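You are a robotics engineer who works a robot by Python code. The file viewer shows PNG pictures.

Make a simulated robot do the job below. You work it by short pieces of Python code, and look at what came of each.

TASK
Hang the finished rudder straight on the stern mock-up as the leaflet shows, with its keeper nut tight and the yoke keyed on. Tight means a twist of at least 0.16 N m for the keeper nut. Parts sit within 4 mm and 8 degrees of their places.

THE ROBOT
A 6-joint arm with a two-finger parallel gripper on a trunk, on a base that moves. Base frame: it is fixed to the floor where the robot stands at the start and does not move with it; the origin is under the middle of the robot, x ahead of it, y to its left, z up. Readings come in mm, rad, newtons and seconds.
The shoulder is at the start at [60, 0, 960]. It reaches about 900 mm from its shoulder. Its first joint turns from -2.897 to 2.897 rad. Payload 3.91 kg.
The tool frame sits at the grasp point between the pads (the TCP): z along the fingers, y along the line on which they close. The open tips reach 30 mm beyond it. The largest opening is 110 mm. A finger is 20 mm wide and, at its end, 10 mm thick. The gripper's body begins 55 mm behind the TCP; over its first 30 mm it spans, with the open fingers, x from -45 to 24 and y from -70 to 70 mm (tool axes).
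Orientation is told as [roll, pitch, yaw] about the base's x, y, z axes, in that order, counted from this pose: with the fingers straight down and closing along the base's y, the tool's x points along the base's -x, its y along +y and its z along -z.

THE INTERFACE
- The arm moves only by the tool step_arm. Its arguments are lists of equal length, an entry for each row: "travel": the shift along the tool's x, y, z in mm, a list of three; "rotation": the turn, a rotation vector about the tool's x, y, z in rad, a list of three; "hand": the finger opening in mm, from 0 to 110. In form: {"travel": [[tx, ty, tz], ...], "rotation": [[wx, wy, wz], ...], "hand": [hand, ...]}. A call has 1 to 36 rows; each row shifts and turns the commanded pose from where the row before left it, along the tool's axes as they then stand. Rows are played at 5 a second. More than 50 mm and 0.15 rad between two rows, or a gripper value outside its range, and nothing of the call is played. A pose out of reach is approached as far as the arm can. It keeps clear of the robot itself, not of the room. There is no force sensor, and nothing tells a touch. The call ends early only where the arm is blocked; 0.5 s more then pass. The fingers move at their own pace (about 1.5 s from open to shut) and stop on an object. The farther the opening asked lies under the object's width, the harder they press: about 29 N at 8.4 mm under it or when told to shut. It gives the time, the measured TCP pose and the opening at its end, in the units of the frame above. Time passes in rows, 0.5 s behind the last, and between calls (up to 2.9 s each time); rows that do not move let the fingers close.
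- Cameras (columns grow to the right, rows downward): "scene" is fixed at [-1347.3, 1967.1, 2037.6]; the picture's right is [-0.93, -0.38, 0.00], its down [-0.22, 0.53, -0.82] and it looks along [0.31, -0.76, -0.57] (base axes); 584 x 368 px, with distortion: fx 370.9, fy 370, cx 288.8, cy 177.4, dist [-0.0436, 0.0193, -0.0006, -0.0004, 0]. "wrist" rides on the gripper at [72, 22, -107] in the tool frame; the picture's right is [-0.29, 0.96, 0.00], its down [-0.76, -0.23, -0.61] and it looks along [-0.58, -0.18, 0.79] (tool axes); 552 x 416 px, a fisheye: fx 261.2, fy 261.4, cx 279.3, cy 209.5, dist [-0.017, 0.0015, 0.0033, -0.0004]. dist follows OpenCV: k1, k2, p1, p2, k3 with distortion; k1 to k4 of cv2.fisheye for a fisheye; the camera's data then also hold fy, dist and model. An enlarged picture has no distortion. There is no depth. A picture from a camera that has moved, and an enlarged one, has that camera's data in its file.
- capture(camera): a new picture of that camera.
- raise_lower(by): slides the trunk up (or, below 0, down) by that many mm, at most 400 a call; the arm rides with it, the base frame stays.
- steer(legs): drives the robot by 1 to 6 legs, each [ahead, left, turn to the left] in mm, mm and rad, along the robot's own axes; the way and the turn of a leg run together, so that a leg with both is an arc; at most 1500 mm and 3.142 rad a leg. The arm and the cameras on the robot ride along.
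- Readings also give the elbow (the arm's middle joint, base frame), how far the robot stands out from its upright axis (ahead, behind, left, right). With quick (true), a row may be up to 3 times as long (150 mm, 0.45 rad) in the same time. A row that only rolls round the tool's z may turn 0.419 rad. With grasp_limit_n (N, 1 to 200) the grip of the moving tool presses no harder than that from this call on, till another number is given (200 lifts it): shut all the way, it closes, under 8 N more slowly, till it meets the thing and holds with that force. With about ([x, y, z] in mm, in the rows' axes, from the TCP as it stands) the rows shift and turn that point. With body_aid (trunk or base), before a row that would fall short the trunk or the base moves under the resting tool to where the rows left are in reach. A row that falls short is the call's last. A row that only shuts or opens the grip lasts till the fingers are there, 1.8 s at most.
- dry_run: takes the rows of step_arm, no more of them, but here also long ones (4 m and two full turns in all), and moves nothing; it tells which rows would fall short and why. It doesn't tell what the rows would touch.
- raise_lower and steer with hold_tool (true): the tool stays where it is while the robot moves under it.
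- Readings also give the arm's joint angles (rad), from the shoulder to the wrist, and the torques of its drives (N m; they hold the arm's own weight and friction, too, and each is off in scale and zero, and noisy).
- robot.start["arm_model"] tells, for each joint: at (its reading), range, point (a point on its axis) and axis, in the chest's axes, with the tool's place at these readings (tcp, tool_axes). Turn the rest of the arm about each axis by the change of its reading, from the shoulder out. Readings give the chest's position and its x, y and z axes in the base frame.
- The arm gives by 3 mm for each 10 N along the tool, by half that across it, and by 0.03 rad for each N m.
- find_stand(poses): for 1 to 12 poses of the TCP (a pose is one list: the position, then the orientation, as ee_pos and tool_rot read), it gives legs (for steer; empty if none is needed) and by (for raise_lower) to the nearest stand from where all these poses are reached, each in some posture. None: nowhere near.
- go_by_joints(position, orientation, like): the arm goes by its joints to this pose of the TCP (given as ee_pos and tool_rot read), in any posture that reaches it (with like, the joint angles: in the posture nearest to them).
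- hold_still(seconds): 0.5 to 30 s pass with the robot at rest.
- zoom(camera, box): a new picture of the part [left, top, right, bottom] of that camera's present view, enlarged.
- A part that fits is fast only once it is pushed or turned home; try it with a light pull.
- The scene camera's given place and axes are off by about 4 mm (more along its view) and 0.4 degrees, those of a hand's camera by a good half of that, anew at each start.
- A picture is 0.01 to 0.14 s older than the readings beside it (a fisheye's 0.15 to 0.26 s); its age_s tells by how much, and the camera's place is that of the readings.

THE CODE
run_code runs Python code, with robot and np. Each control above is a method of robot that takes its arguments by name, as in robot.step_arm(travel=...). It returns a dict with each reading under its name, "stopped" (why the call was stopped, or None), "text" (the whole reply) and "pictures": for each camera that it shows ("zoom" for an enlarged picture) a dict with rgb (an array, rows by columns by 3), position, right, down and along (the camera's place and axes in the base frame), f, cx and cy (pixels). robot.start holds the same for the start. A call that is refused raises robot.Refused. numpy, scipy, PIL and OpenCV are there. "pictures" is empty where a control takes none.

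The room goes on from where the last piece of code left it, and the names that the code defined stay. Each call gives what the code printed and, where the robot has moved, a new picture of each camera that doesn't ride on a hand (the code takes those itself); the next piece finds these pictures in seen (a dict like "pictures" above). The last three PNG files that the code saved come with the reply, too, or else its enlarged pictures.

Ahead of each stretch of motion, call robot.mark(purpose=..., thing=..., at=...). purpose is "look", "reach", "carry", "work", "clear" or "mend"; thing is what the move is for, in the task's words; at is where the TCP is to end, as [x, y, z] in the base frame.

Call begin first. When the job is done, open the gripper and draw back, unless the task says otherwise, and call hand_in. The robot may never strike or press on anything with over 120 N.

Request:
begin()

```text
The code runs in /workdir/runs/start0.
t: 0.0
ee_pos: [364.6, 54.8, 1214.7]
tool_rot: [0.001, 0.0, 0.001]
grip_width: 110.0
joint angles: [-0.175, 0.04, 0.0, 1.157, 0.0, 1.944, 0.173]
joint torques: [1.01, -7.11, 0.01, -7.22, 0.04, 0.02, 0.01]
elbow: [41.9, -4.4, 1327.0]
trunk travel left (down, up): [-400.0, 190.0]
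robot x, y, heading: [-3.0, 0.9, -0.002]
stands out: [409.0, 296.0, 296.0, 296.0]
chest position: [0.1, 1.1, 959.7]
chest axes: [[1.0, 0.0, -0.0002], [0.0, 1.0, -0.0005], [0.0002, 0.0005, 1.0]]
at 0 s; pictures: scene
```

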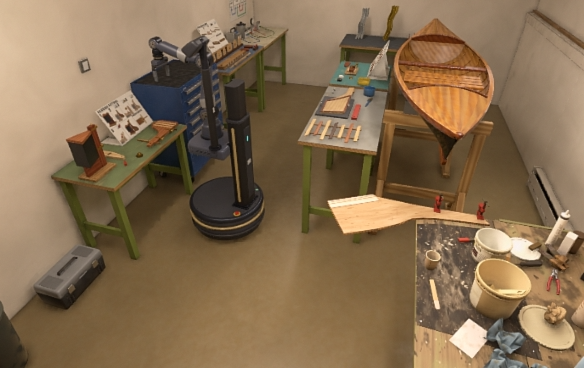

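```python
from PIL import Image
import cv2, json
print(robot.start.keys())
print(robot.start['text'] if 'text' in robot.start else '')
print(robot.start['arm_model'])
def save(p,name): Image.fromarray(p['rgb']).save(name)
r=robot.zoom(camera='scene',box=[50,80,200,200]); z1=r['pictures']['zoom']; save(z1,'z1.png'); print({k:v for k,v in z1.items() if k!='rgb'}, z1['rgb'].shape)
r=robot.capture(camera='wrist'); w=r['pictures']['wrist']; save(w,'w0.png'); print({k:v for k,v in w.items() if k!='rgb'})
r=robot.zoom(camera='scene',box=[90,85,160,150]); save(r['pictures']['zoom'],'z2.png')
```

```text
dict_keys(['stopped', 'text', 't', 'ee_pos', 'tool_rot', 'grip_width', 'joint angles', 'joint torques', 'elbow', 'trunk travel left (down, up)', 'robot x, y, heading', 'stands out', 'chest position', 'chest axes', 'pictures', 'arm_model'])
t: 0.0
ee_pos: [364.6, 54.8, 1214.7]
tool_rot: [0.001, 0.0, 0.001]
grip_width: 110.0
joint angles: [-0.175, 0.04, 0.0, 1.157, 0.0, 1.944, 0.173]
joint torques: [1.01, -7.11, 0.01, -7.22, 0.04, 0.02, 0.01]
elbow: [41.9, -4.4, 1327.0]
trunk travel left (down, up): [-400.0, 190.0]
robot x, y, heading: [-3.0, 0.9, -0.002]
stands out: [409.0, 296.0, 296.0, 296.0]
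chest position: [0.1, 1.1, 959.7]
chest axes: [[1.0, 0.0, -0.0002], [0.0, 1.0, -0.0005], [0.0002, 0.0005, 1.0]]
{'at': [-0.17418, 0.03979, 0.0, 1.1568, 0.0, 1.94447, 0.17314], 'range': [[-2.86234, 2.86234], [-1.46608, 2.05949], [0.0, 0.0], [0.03491, 2.6529], [-2.86234, 2.86234], [-2.00713, 2.00713], [-3.00197, 3.00197]], 'point': [[59.9, -0.4, -165.5], [59.8, -0.5, 0.2], [64.1, 0.2, 109.3], [44.5, -3.4, 365.1], [153.9, 15.8, 376.5], [363.4, 52.7, 460.0], [363.4, 52.7, 390.0]], 'axis': [[0.0002, 0.0005, -1.0], [-0.1733, 0.9849, 0.0005], [0.0, 0.0, 0.0], [-0.1733, 0.9849, 0.0005], [0.9167, 0.1611, 0.3657], [-0.1732, 0.9849, 0.0004], [0.0006, 0.0005, -1.0]], 'slides': [False, False, False, False, False, False, False], 'tcp': [363.5, 52.8, 255.0], 'tool_axes': [[-1.0, -0.001, -0.0006], [-0.001, 1.0, 0.0005], [0.0006, 0.0005, -1.0]]}
{'position': array([-1347.3,  1967.1,  2037.6]), 'right': array([-0.9254, -0.379 ,  0.    ]), 'down': array([-0.2162,  0.5279, -0.8213]), 'along': array([ 0.3113, -0.76  , -0.5705]), 'f': 1129.7, 'cx': 797.0, 'cy': 301.8, 'age_s': 0.049} (372, 584, 3)
{'position': array([ 292.5,   75.4, 1321.1]), 'right': array([ 2.900e-01,  9.571e-01, -9.000e-04]), 'down': array([ 0.7599, -0.2297,  0.608 ]), 'along': array([ 0.5817, -0.177 , -0.7939]), 'f': 261.2, 'cx': 279.3, 'cy': 209.5, 'fy': 261.4, 'dist': array([-0.017 ,  0.0015,  0.0033, -0.0004]), 'model': 'fisheye', 'age_s': 0.227}
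at 0 s; pictures: z1.png, w0.png, z2.png
```

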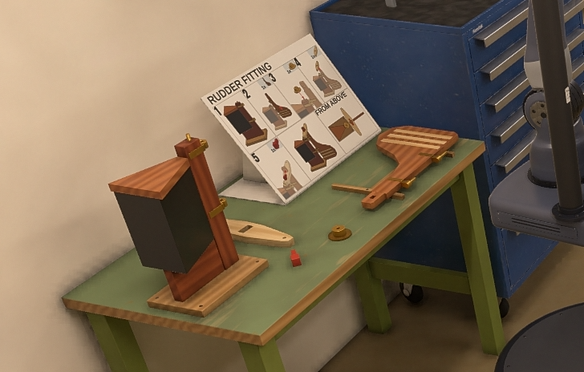

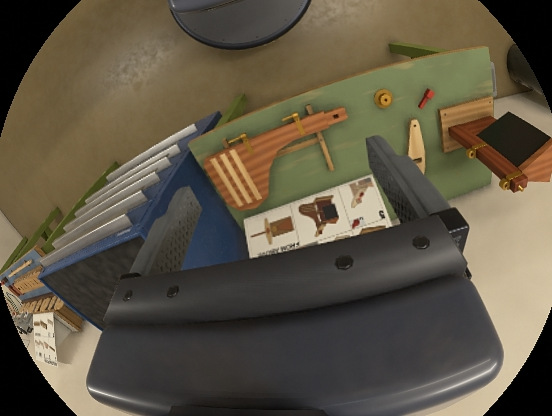

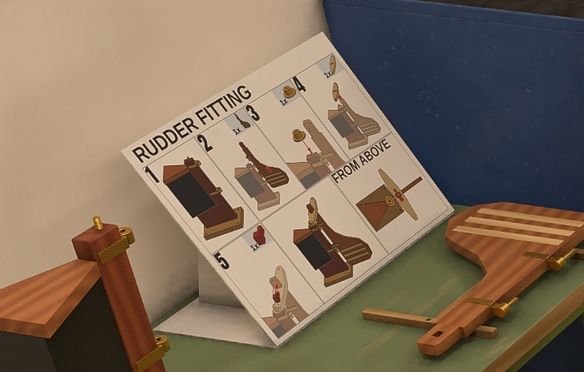

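```python
def zoom(cam,box,name=None,up=1):
    r=robot.zoom(camera=cam,box=box); p=r['pictures']['zoom']
    if name:
        im=Image.fromarray(p['rgb'])
        if up!=1: im=im.resize((int(im.width*up),int(im.height*up)),Image.LANCZOS)
        im.save(name)
    return p
a=zoom('scene',[100,92,130,122],'a.png',2)
b=zoom('scene',[118,88,148,118],'b.png',2)
c=zoom('scene',[108,112,152,148],'c.png',2)
print(a['rgb'].shape,a['f'])
```

```text
(372, 584, 3) 4521.8
at 0 s; pictures: a.png, b.png, c.png
```

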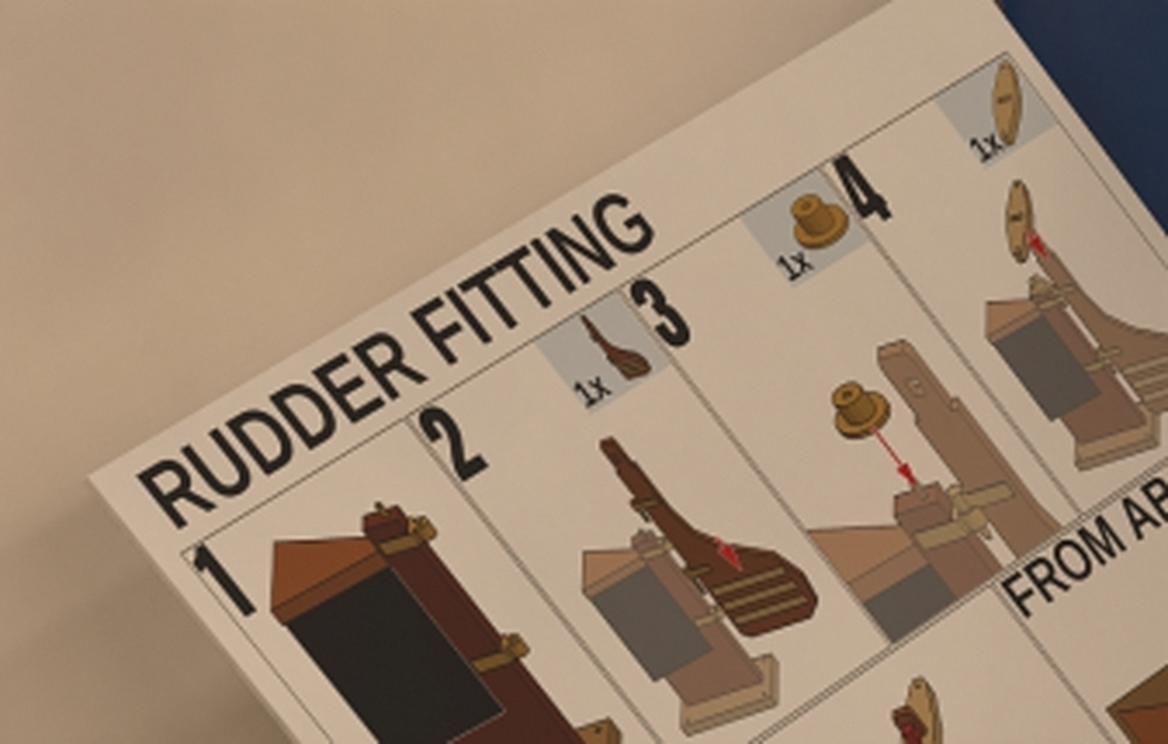

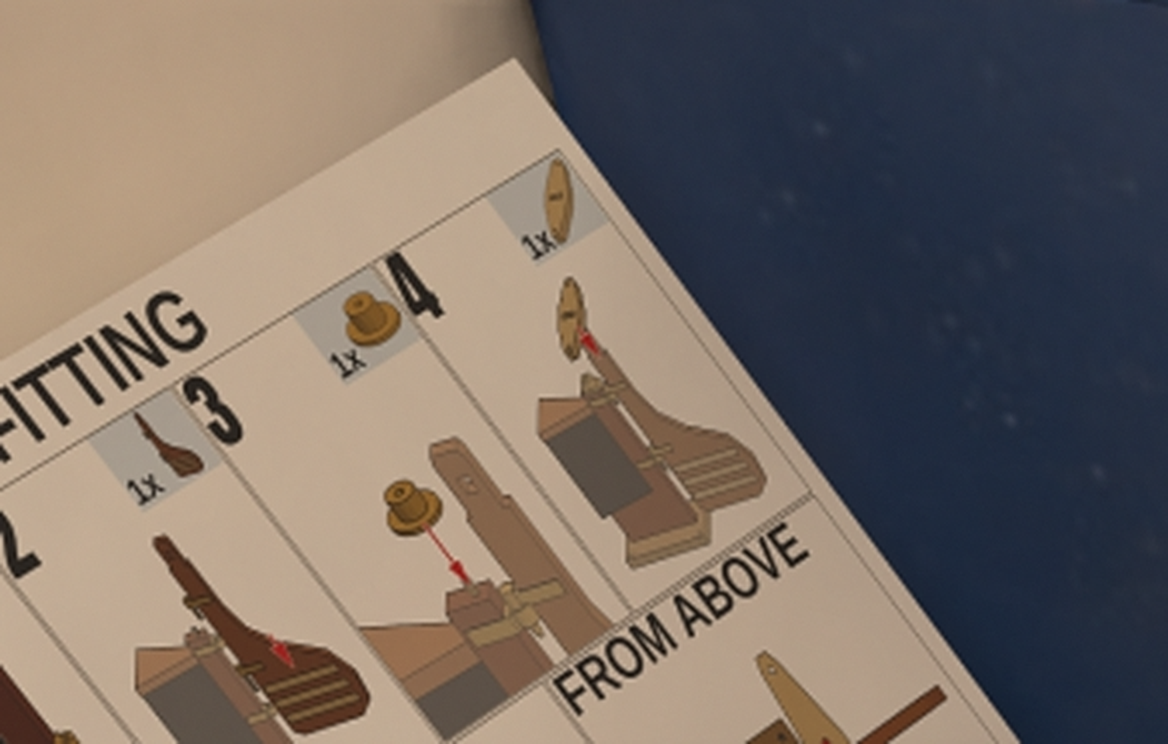

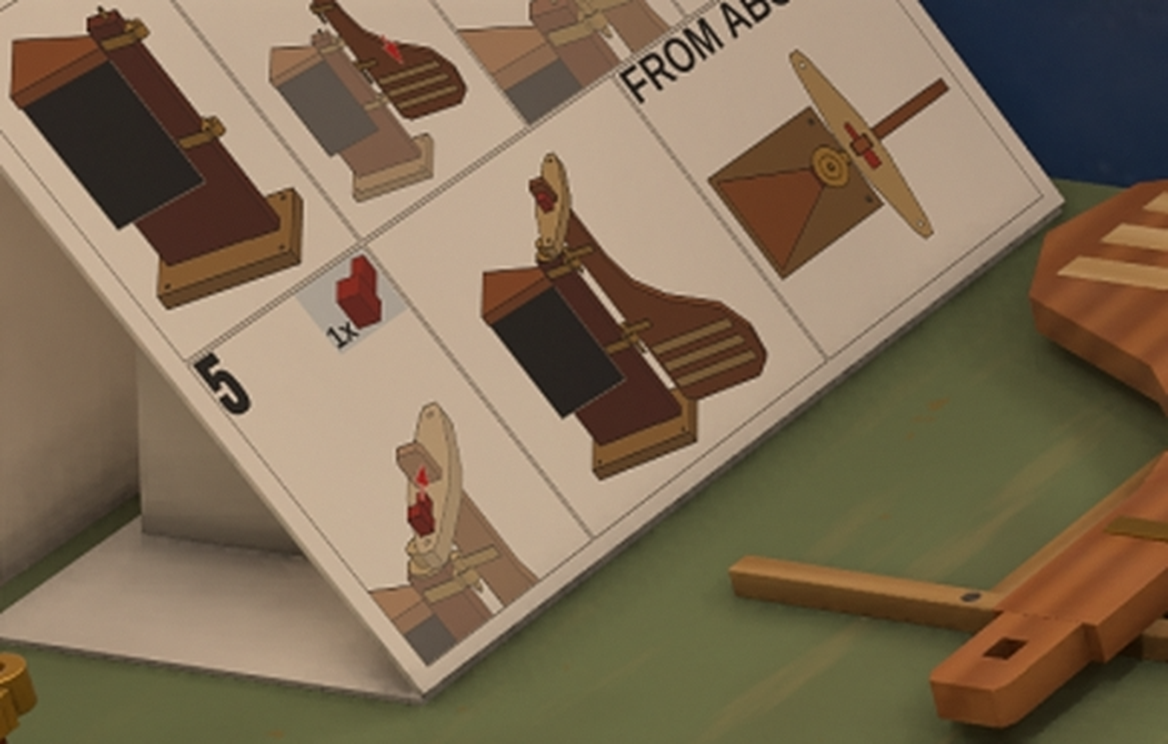

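```python
wa=zoom('wrist',[195,90,360,220],'a.png',2)
wb=zoom('wrist',[360,75,460,180],'b.png',2)
wc=zoom('wrist',[430,85,552,205],'c.png',2)
for p in (wa,wb,wc): print({k:v for k,v in p.items() if k!='rgb'},p['rgb'].shape)
```

```text
{'position': array([ 292.5,   75.4, 1321.1]), 'right': array([ 2.900e-01,  9.571e-01, -9.000e-04]), 'down': array([ 0.7599, -0.2297,  0.608 ]), 'along': array([ 0.5817, -0.177 , -0.7939]), 'f': 776.8, 'cx': 282.3, 'cy': 459.7, 'age_s': 0.227} (552, 552, 3)
{'position': array([ 292.5,   75.4, 1321.1]), 'right': array([ 2.900e-01,  9.571e-01, -9.000e-04]), 'down': array([ 0.7599, -0.2297,  0.608 ]), 'along': array([ 0.5817, -0.177 , -0.7939]), 'f': 872.4, 'cx': -280.3, 'cy': 636.5, 'age_s': 0.227} (552, 552, 3)
{'position': array([ 292.5,   75.4, 1321.1]), 'right': array([ 2.900e-01,  9.571e-01, -9.000e-04]), 'down': array([ 0.7599, -0.2297,  0.608 ]), 'along': array([ 0.5817, -0.177 , -0.7939]), 'f': 259.8, 'cx': -5.3, 'cy': 557.0, 'age_s': 0.227} (552, 552, 3)
at 0 s; pictures: a.png, b.png, c.png
```

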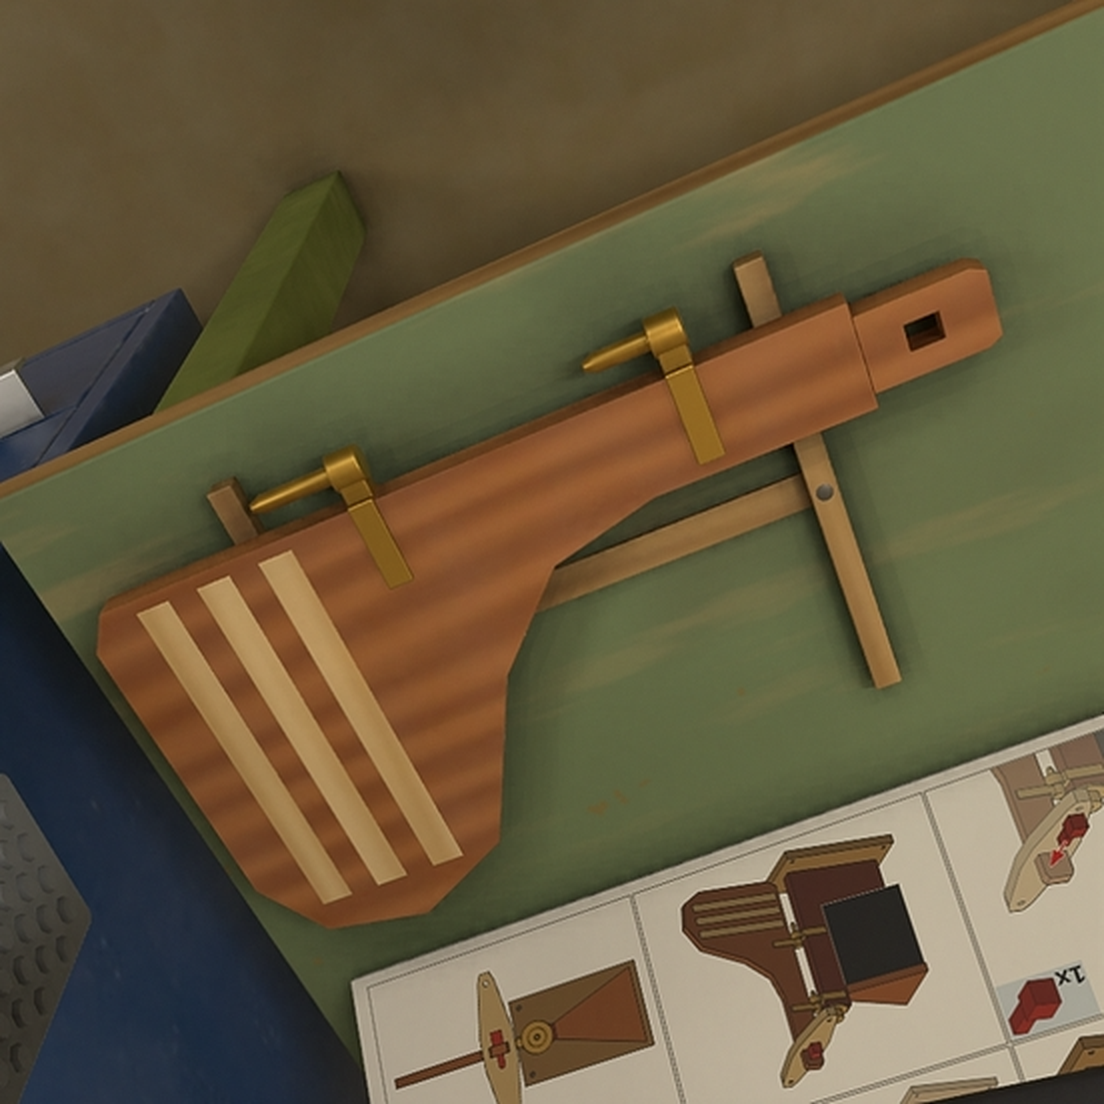

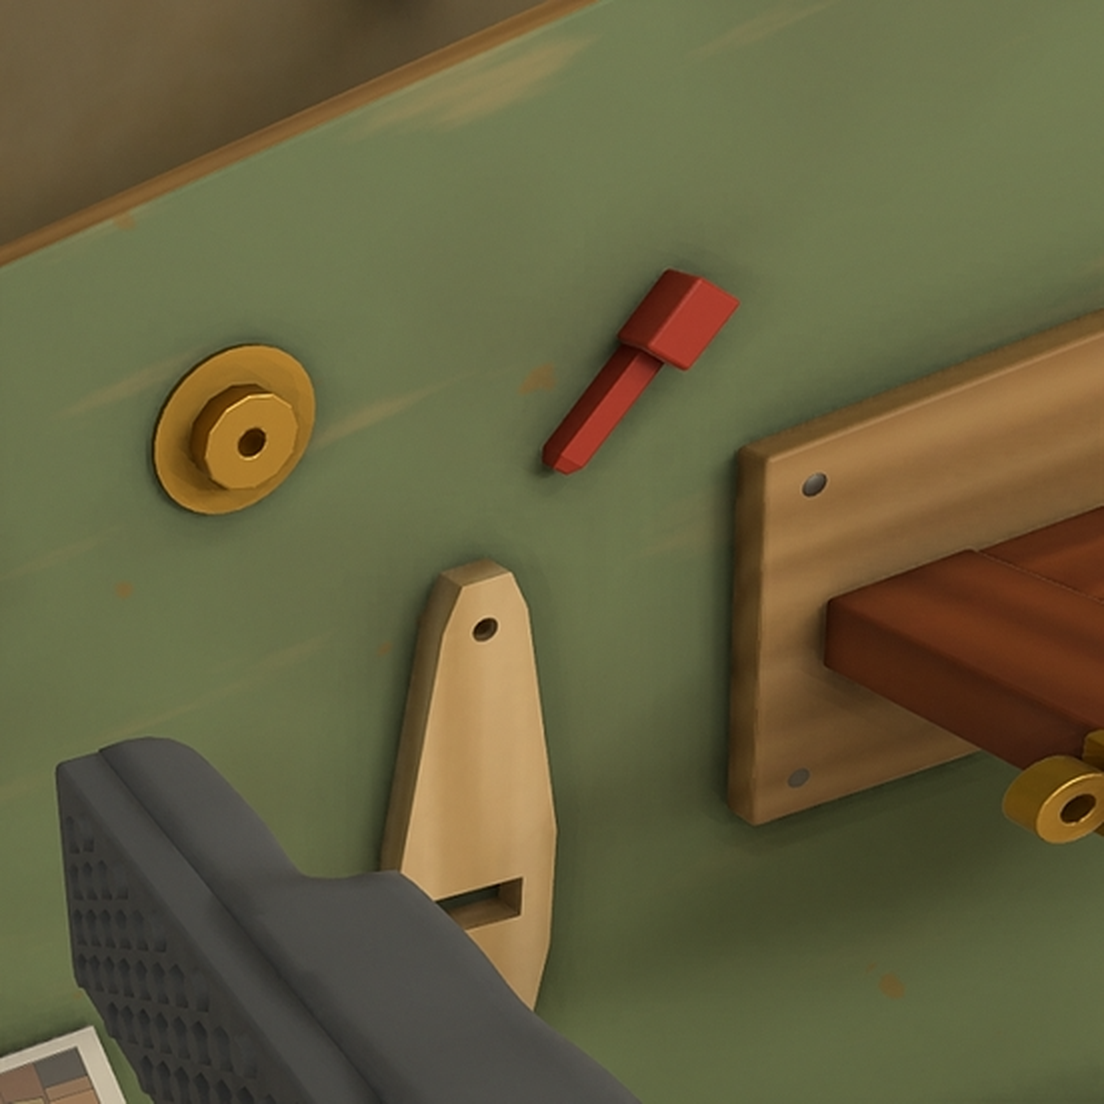

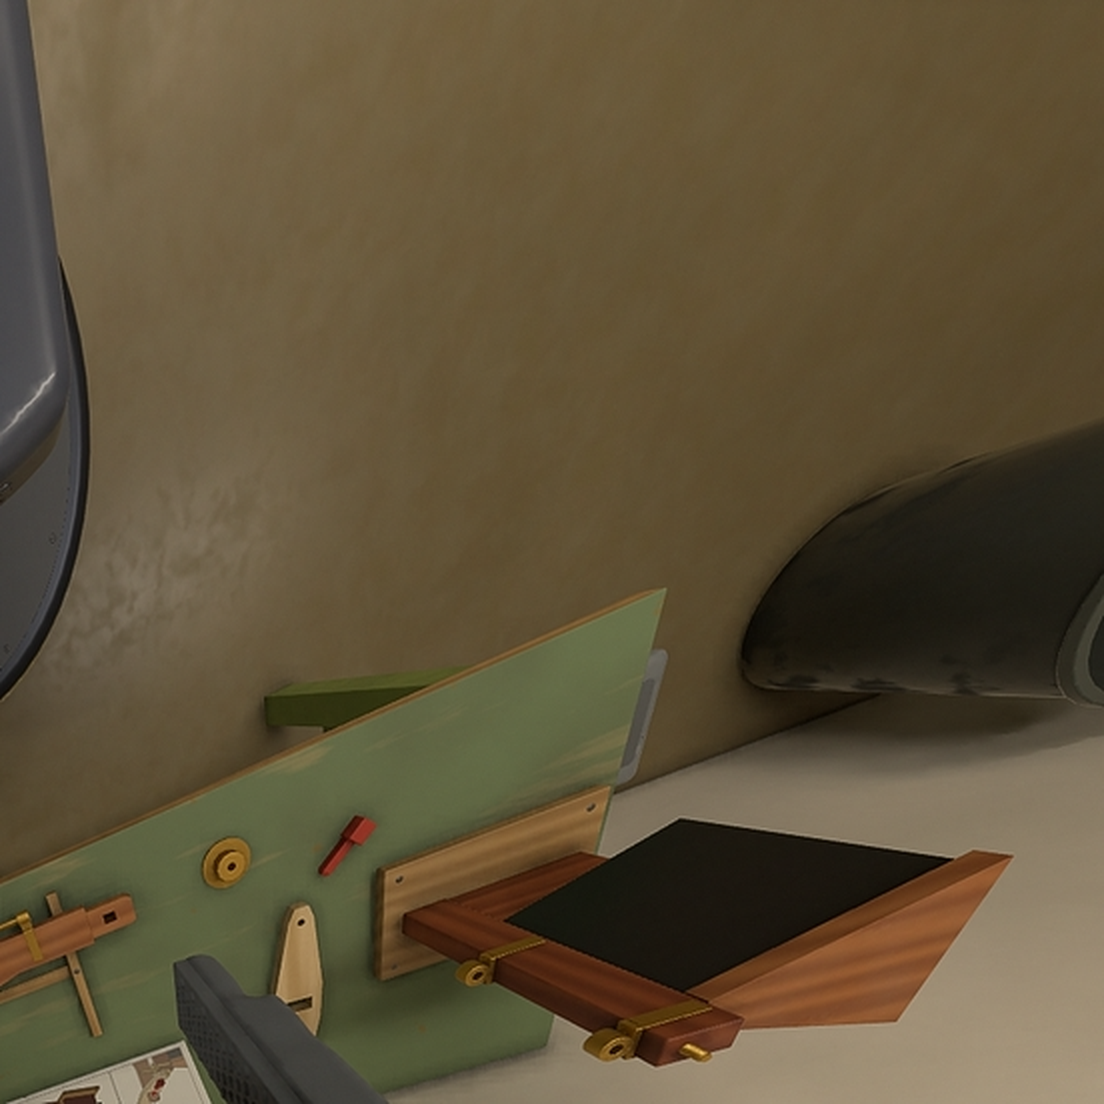

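```python
sa=zoom('scene',[62,120,122,186],'a.png',2)
sb=zoom('scene',[100,135,150,172],'b.png',2)
sc=zoom('scene',[132,112,186,155],'c.png',2)
for p in (sa,sb,sc): print({k:v for k,v in p.items() if k!='rgb'},p['rgb'].shape)
```

```text
{'position': array([-1347.3,  1967.1,  2037.6]), 'right': array([-0.9254, -0.379 ,  0.    ]), 'down': array([-0.2162,  0.5279, -0.8213]), 'along': array([ 0.3113, -0.76  , -0.5705]), 'f': 2059.6, 'cx': 1396.9, 'cy': 323.3, 'age_s': 0.049} (372, 584, 3)
{'position': array([-1347.3,  1967.1,  2037.6]), 'right': array([-0.9254, -0.379 ,  0.    ]), 'down': array([-0.2162,  0.5279, -0.8213]), 'along': array([ 0.3113, -0.76  , -0.5705]), 'f': 3679.1, 'cx': 1929.7, 'cy': 425.4, 'age_s': 0.049} (372, 584, 3)
{'position': array([-1347.3,  1967.1,  2037.6]), 'right': array([-0.9254, -0.379 ,  0.    ]), 'down': array([-0.2162,  0.5279, -0.8213]), 'along': array([ 0.3113, -0.76  , -0.5705]), 'f': 3174.1, 'cx': 1409.3, 'cy': 564.8, 'age_s': 0.049} (372, 584, 3)
at 0 s; pictures: a.png, b.png, c.png
```

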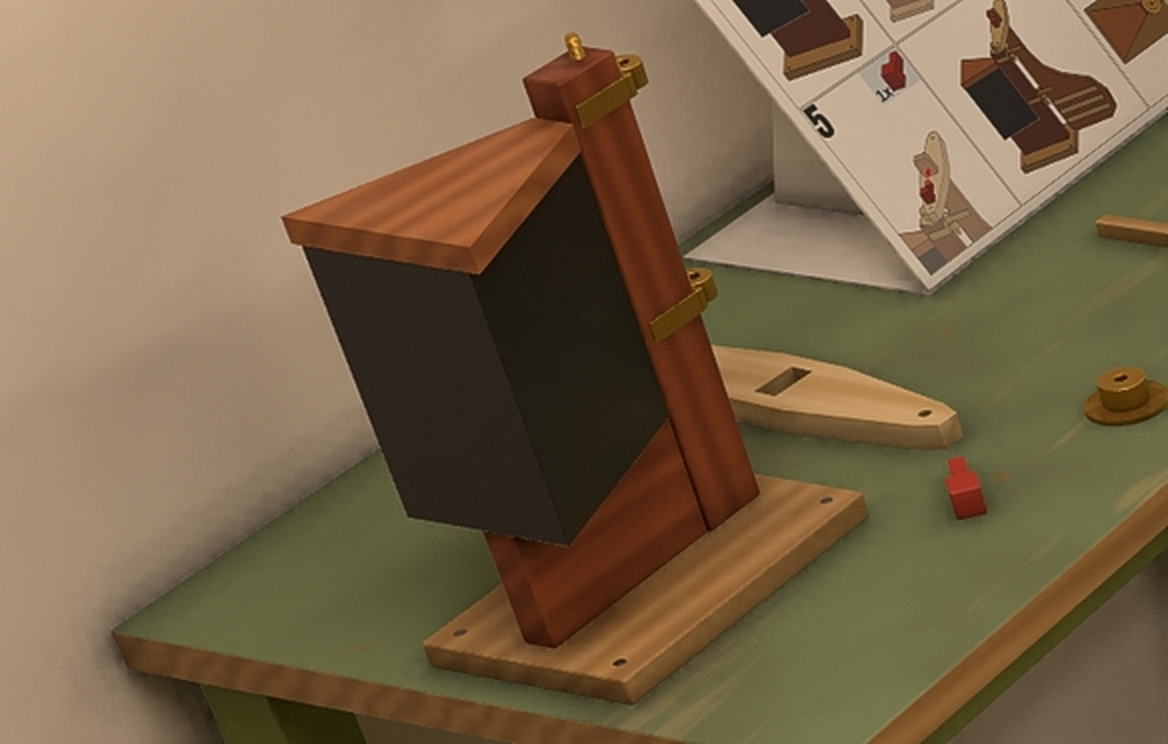

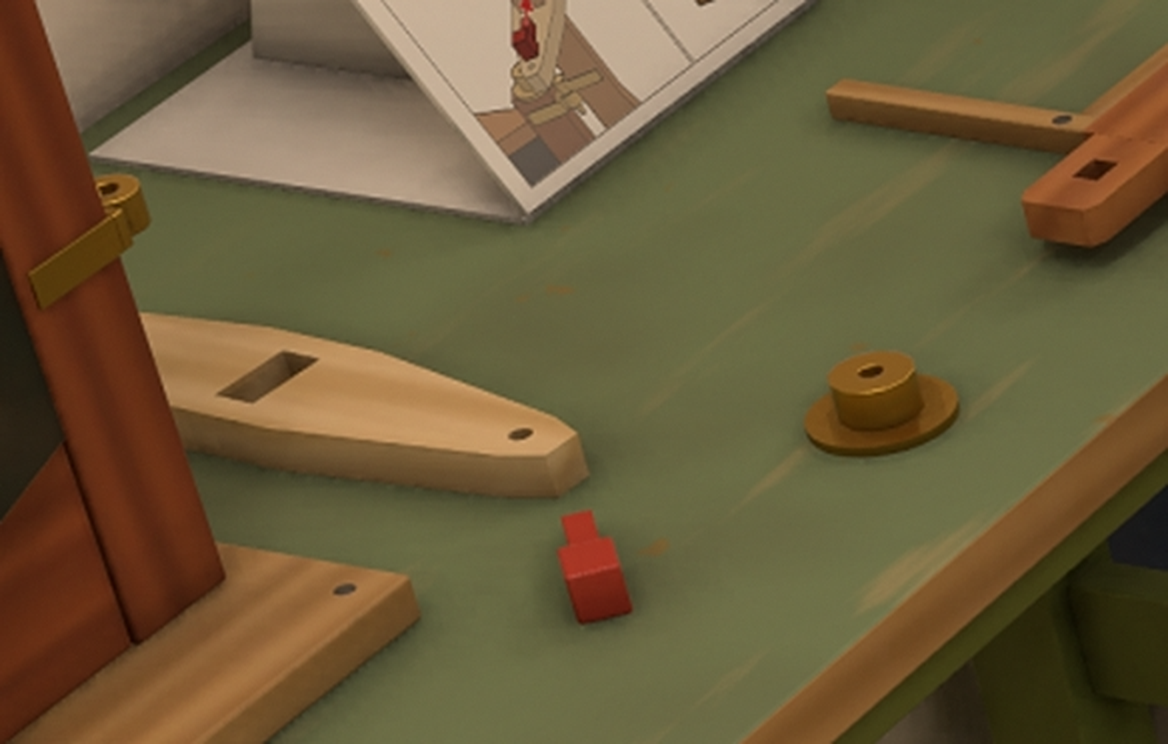

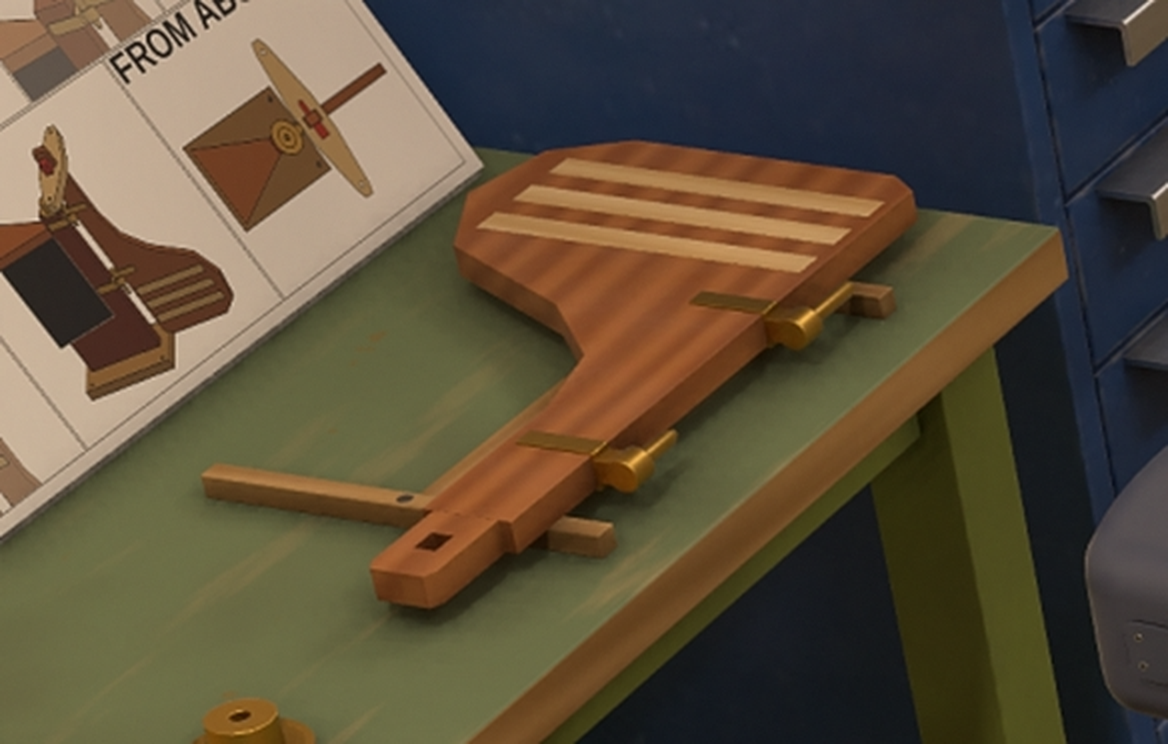

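```python
from scipy.spatial.transform import Rotation as Rot
from scipy.optimize import least_squares
np.set_printoptions(precision=2,suppress=True,linewidth=150)
def ray(p,u,v,up=2):
    u=(u+0.5)/up-0.5; v=(v+0.5)/up-0.5
    d=p['right']*(u-p['cx'])/p['f']+p['down']*(v-p['cy'])/p['f']+p['along']
    return np.array(p['position'],float),d/np.linalg.norm(d)
def tri(*rays):
    A=np.zeros((3,3));b=np.zeros(3)
    for o,d in rays:
        M=np.eye(3)-np.outer(d,d);A+=M;b+=M@o
    x=np.linalg.solve(A,b)
    return x,np.array([np.linalg.norm(np.cross(x-o,d)) for o,d in rays])
def onz(p,u,v,z,up=2):
    o,d=ray(p,u,v,up); return o+d*(z-o[2])/d[2]
def proj(p,X,up=2):
    X=np.atleast_2d(X)-p['position']
    u=p['cx']+p['f']*(X@p['right'])/(X@p['along']); v=p['cy']+p['f']*(X@p['down'])/(X@p['along'])
    return np.c_[(u+.5)*up-.5,(v+.5)*up-.5]
for n,a,b in [('rackscrew',(wa,825,491),(sc,405,498)),('tenonhole',(wa,924,331),(sc,433,542)),('nut',(wb,252,441),(sb,871,372)),('yokehole',(wb,485,629),(sb,520,434)),
 ('basescrew',(wb,814,484),(sb,344,589)),('basescrew2',(wc,591,807),(sa,620,662)),('stud',(wc,706,1055),(sa,573,37)),('gudU',(wc,611,1049),(sa,628,62)),('gudL',(wb,1078,807),(sb,110,188)),
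 ('pinUtip',(wa,585,366),(sc,675,435)),('pinLtip',(wa,252,507),(sc,850,287)),('stripe',(wa,293,550),(sc,815,258)),('tablecorner',(wc,665,589),(z1,262*2,337*2)),('deck',(wc,1012,856),(sa,471,248)),('deck2',(wc,897,1021),(sa,282,217))]:
    print(n,*tri(ray(*a),ray(*b)))
```

```text
rackscrew [569.48 103.47 674.9 ] [5.88 5.88]
tenonhole [509.13 152.75 691.28] [5.67 5.67]
nut [494.23 292.78 686.12] [6.25 6.25]
yokehole [581.95 370.93 685.45] [6.79 6.79]
basescrew [562.47 473.87 686.9 ] [6.67 6.67]
basescrew2 [542.21 653.02 688.79] [6.61 6.61]
stud [ 612.15  497.21 1001.84] [7.53 7.53]
gudU [615.93 466.34 971.28] [8.02 8.02]
gudL [616.78 469.42 831.03] [7.88 7.88]
pinUtip [487.67  19.8  679.78] [5.23 5.23]
pinLtip [ 507.34 -135.55  674.82] [3.22 3.22]
stripe [ 520.21 -123.48  692.95] [8.08 8.08]
tablecorner [373.45 669.64 667.33] [8.82 8.82]
deck [535.29 655.34 964.21] [7.7 7.7]
deck2 [656.45 668.27 964.75] [7.55 7.55]
at 0 s; pictures: none, as the robot has not moved
```

```python
w1=zoom('wrist',[285,98,355,150],'a.png',2)
w2=zoom('wrist',[215,120,275,170],'b.png',2)
w3=zoom('wrist',[492,165,532,200],'c.png',2)
for p in (w1,w2,w3): print({k:v for k,v in p.items() if k in('f','cx','cy')},p['rgb'].shape)
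out=[(845,297),(849,305),(977,266),(988,273),(1003,331),(997,340),(876,393),(877,407),(655,497),(555,568),(508,680),(498,840),(432,912),(330,928),(255,890),(98,652),(104,617)]
P=np.array([onz(wa,*q,693) for q in out]); print(P)
```

```text
{'f': 1853.0, 'cx': -41.4, 'cy': 927.2} (552, 552, 3)
{'f': 2059.2, 'cx': 563.3, 'cy': 809.1} (552, 552, 3)
{'f': 1258.8, 'cx': -1356.9, 'cy': 474.2} (552, 552, 3)
[[ 491.78  128.37  693.  ]
 [ 495.21  129.31  693.  ]
 [ 495.13  179.14  693.  ]
 [ 498.94  182.86  693.  ]
 [ 522.62  185.64  693.  ]
 [ 525.43  182.93  693.  ]
 [ 532.38  133.44  693.  ]
 [ 538.14  132.84  693.  ]
 [ 548.88   36.72  693.  ]
 [ 567.37  -13.05  693.  ]
 [ 613.5   -49.62  693.  ]
 [ 696.01  -81.81  693.  ]
 [ 728.35 -127.81  693.  ]
 [ 722.92 -181.24  693.  ]
 [ 689.59 -208.16  693.  ]
 [ 546.6  -221.81  693.  ]
 [ 531.76 -211.24  693.  ]]
at 0 s; pictures: a.png, b.png, c.png
```

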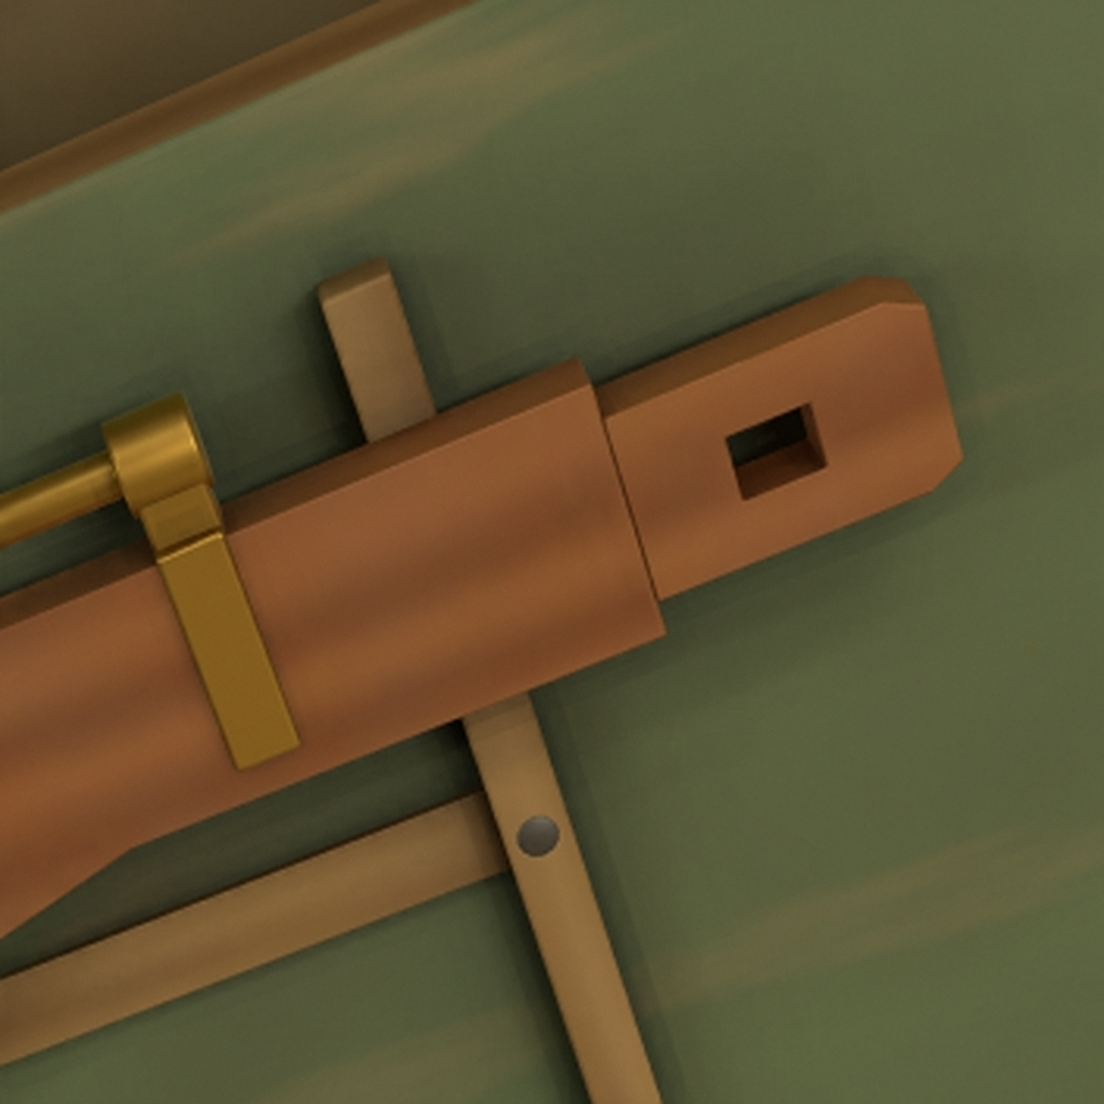

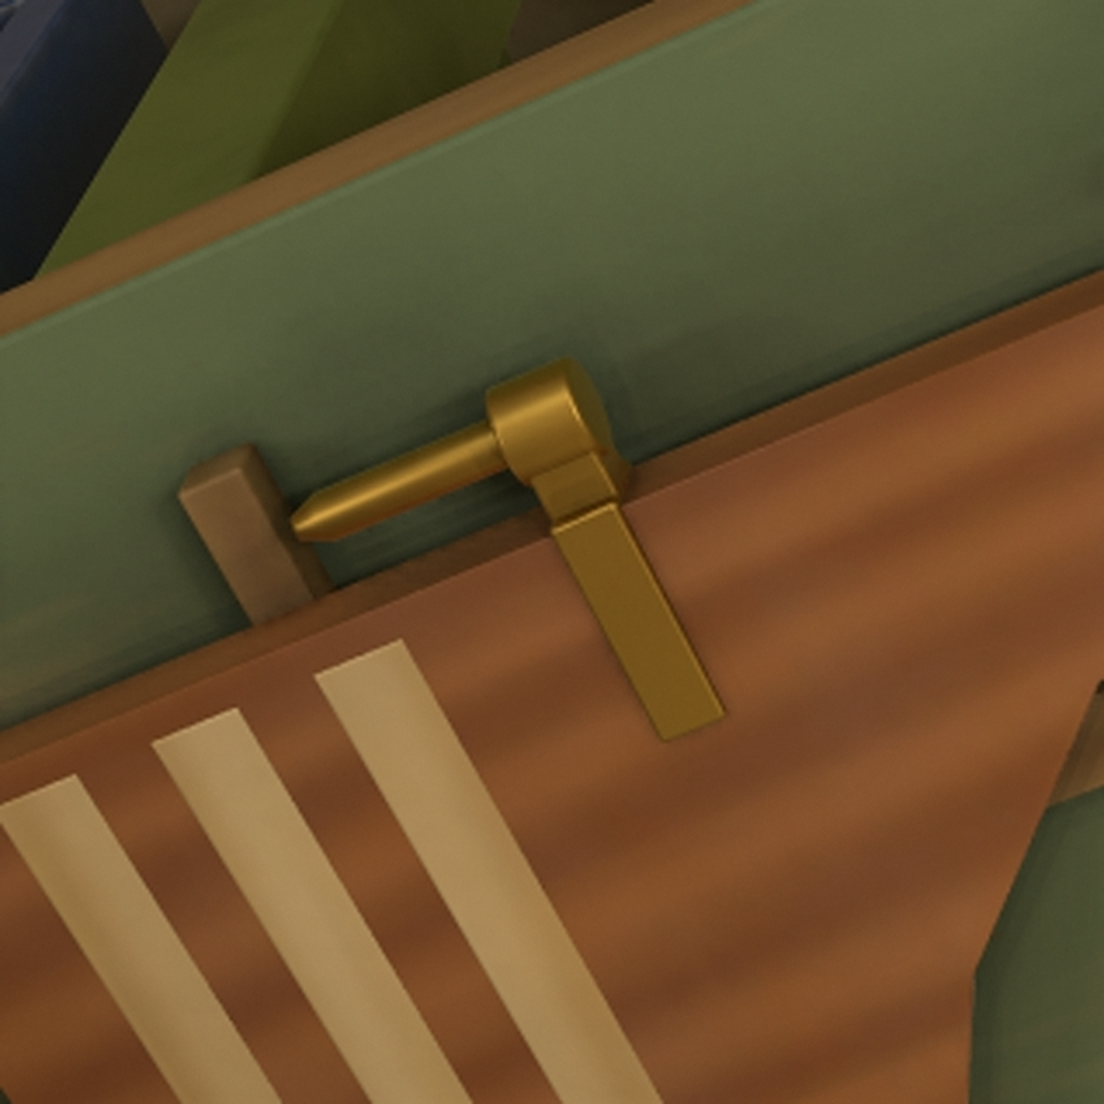

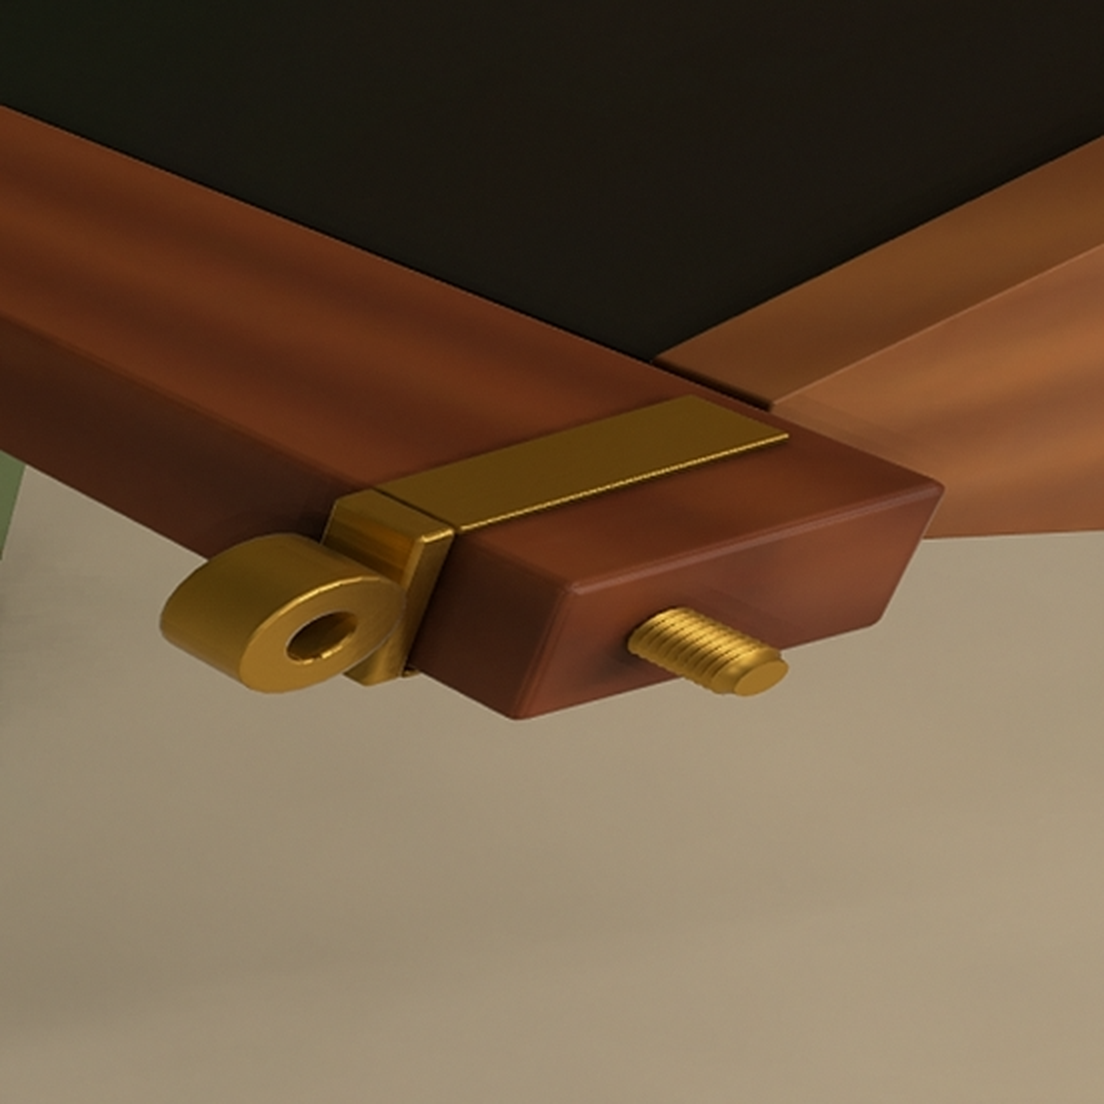

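```python
ZT=693
A=onz(w1,590,389,ZT); B=onz(w2,0,768,ZT); print(A,B)
u=(A-B)/np.linalg.norm(A-B); f=np.cross([0,0,1],u); print(u,f,np.degrees(np.arctan2(u[0],u[1])))
def rf(X): return np.array([(X-A)@f,(X-A)@u])
for n,q in [('shoulder aft',(w1,665,632)),('tenon f0',(w1,606,418)),('tenon a0',(w1,658,600)),('tenon f1',(w1,882,304)),('top f',(w1,925,306)),('top a',(w1,963,458)),('tenon a1',(w1,934,490)),
 ('h1',(w1,726,438)),('h2',(w1,811,403)),('h3',(w1,827,465)),('h4',(w1,743,500)),('strapU1',(w1,158,561)),('strapU2',(w1,221,534)),('strapU3',(w1,299,744)),('strapU4',(w1,238,769)),('knee',(w1,133,849)),
 ('strapL1',(w2,553,530)),('strapL2',(w2,614,505)),('strapL3',(w2,724,714)),('strapL4',(w2,665,741))]:
    print(n,rf(onz(*q,ZT)))
Q=np.array([rf(x) for x in P]);print(Q)
for n,q in [('pinLtip',(w2,295,524)),('pinLbase',(w2,495,447)),('pinUtip',(wa,585,366)),('pinUbase',(w1,112,474)),('bossfront',(w1,145,408))]: print(n,rf(onz(*q,ZT-9)))
Q[0]=[0,0];Q[1]=[-6,0]
x,y=Q.T;x1,y1=np.roll(x,-1),np.roll(y,-1);cr=x*y1-x1*y;Ar=cr.sum()/2;print(Ar,((x+x1)*cr).sum()/6/Ar,((y+y1)*cr).sum()/6/Ar)
for n,q in [('rackA',(w1,325,305)),('rackB',(w1,391,280)),('spine1',(w1,478,793)),('spine2',(w1,507,872))]: print(n,rf(onz(*q,675)))
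```

```text
[495.12 128.51 693.  ] [ 528.48 -192.09  693.  ]
[-0.1   0.99  0.  ] [-0.99 -0.1   0.  ] -5.941861682264522
shoulder aft [-43.55   0.34]
tenon f0 [-5.47  1.11]
tenon a0 [-37.81   0.74]
tenon f1 [-5.47 47.31]
top f [-8.46 53.64]
top a [-34.58  53.79]
tenon a1 [-37.85  48.15]
h1 [-16.24  18.46]
h2 [-16.19  32.81]
h3 [-26.97  32.75]
h4 [-27.14  18.41]
strapU1 [  1.16 -75.08]
strapU2 [  1.29 -63.76]
strapU3 [-37.9 -63.6]
strapU4 [-38.01 -74.88]
knee [-44.53 -96.92]
strapL1 [   1.24 -218.47]
strapL2 [   1.19 -207.57]
strapL3 [ -37.82 -207.29]
strapL4 [ -38.37 -218.41]
[[   3.33    0.21]
 [  -0.17    0.78]
 [  -5.25   50.35]
 [  -9.43   53.65]
 [ -33.27   53.98]
 [ -35.79   50.99]
 [ -37.57    1.04]
 [ -43.24   -0.15]
 [ -43.97  -96.87]
 [ -57.21 -148.28]
 [ -99.31 -189.43]
 [-178.05 -229.99]
 [-205.45 -279.09]
 [-194.52 -331.67]
 [-158.57 -355.  ]
 [ -14.94 -353.77]
 [  -1.28 -341.72]]
pinLtip [  15.38 -259.2 ]
pinLbase [  14.26 -223.22]
pinUtip [  15.25 -104.32]
pinUbase [ 14.86 -77.73]
bossfront [ 22.8 -68.8]
40957.992006645 -74.15993512053547 -222.7665163140475
rackA [ 24.16 -35.86]
rackB [ 23.67 -24.49]
spine1 [-65.95 -37.78]
spine2 [-82.26 -37.41]
at 0 s; pictures: none, as the robot has not moved
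```

```python
g1=zoom('scene',[140,30,190,85],'a.png',2)
g2=zoom('scene',[40,20,290,290],'b.png',2)
w4=zoom('wrist',[410,82,445,115],'c.png',2)
```

```text
at 0 s; pictures: a.png, b.png, c.png
```

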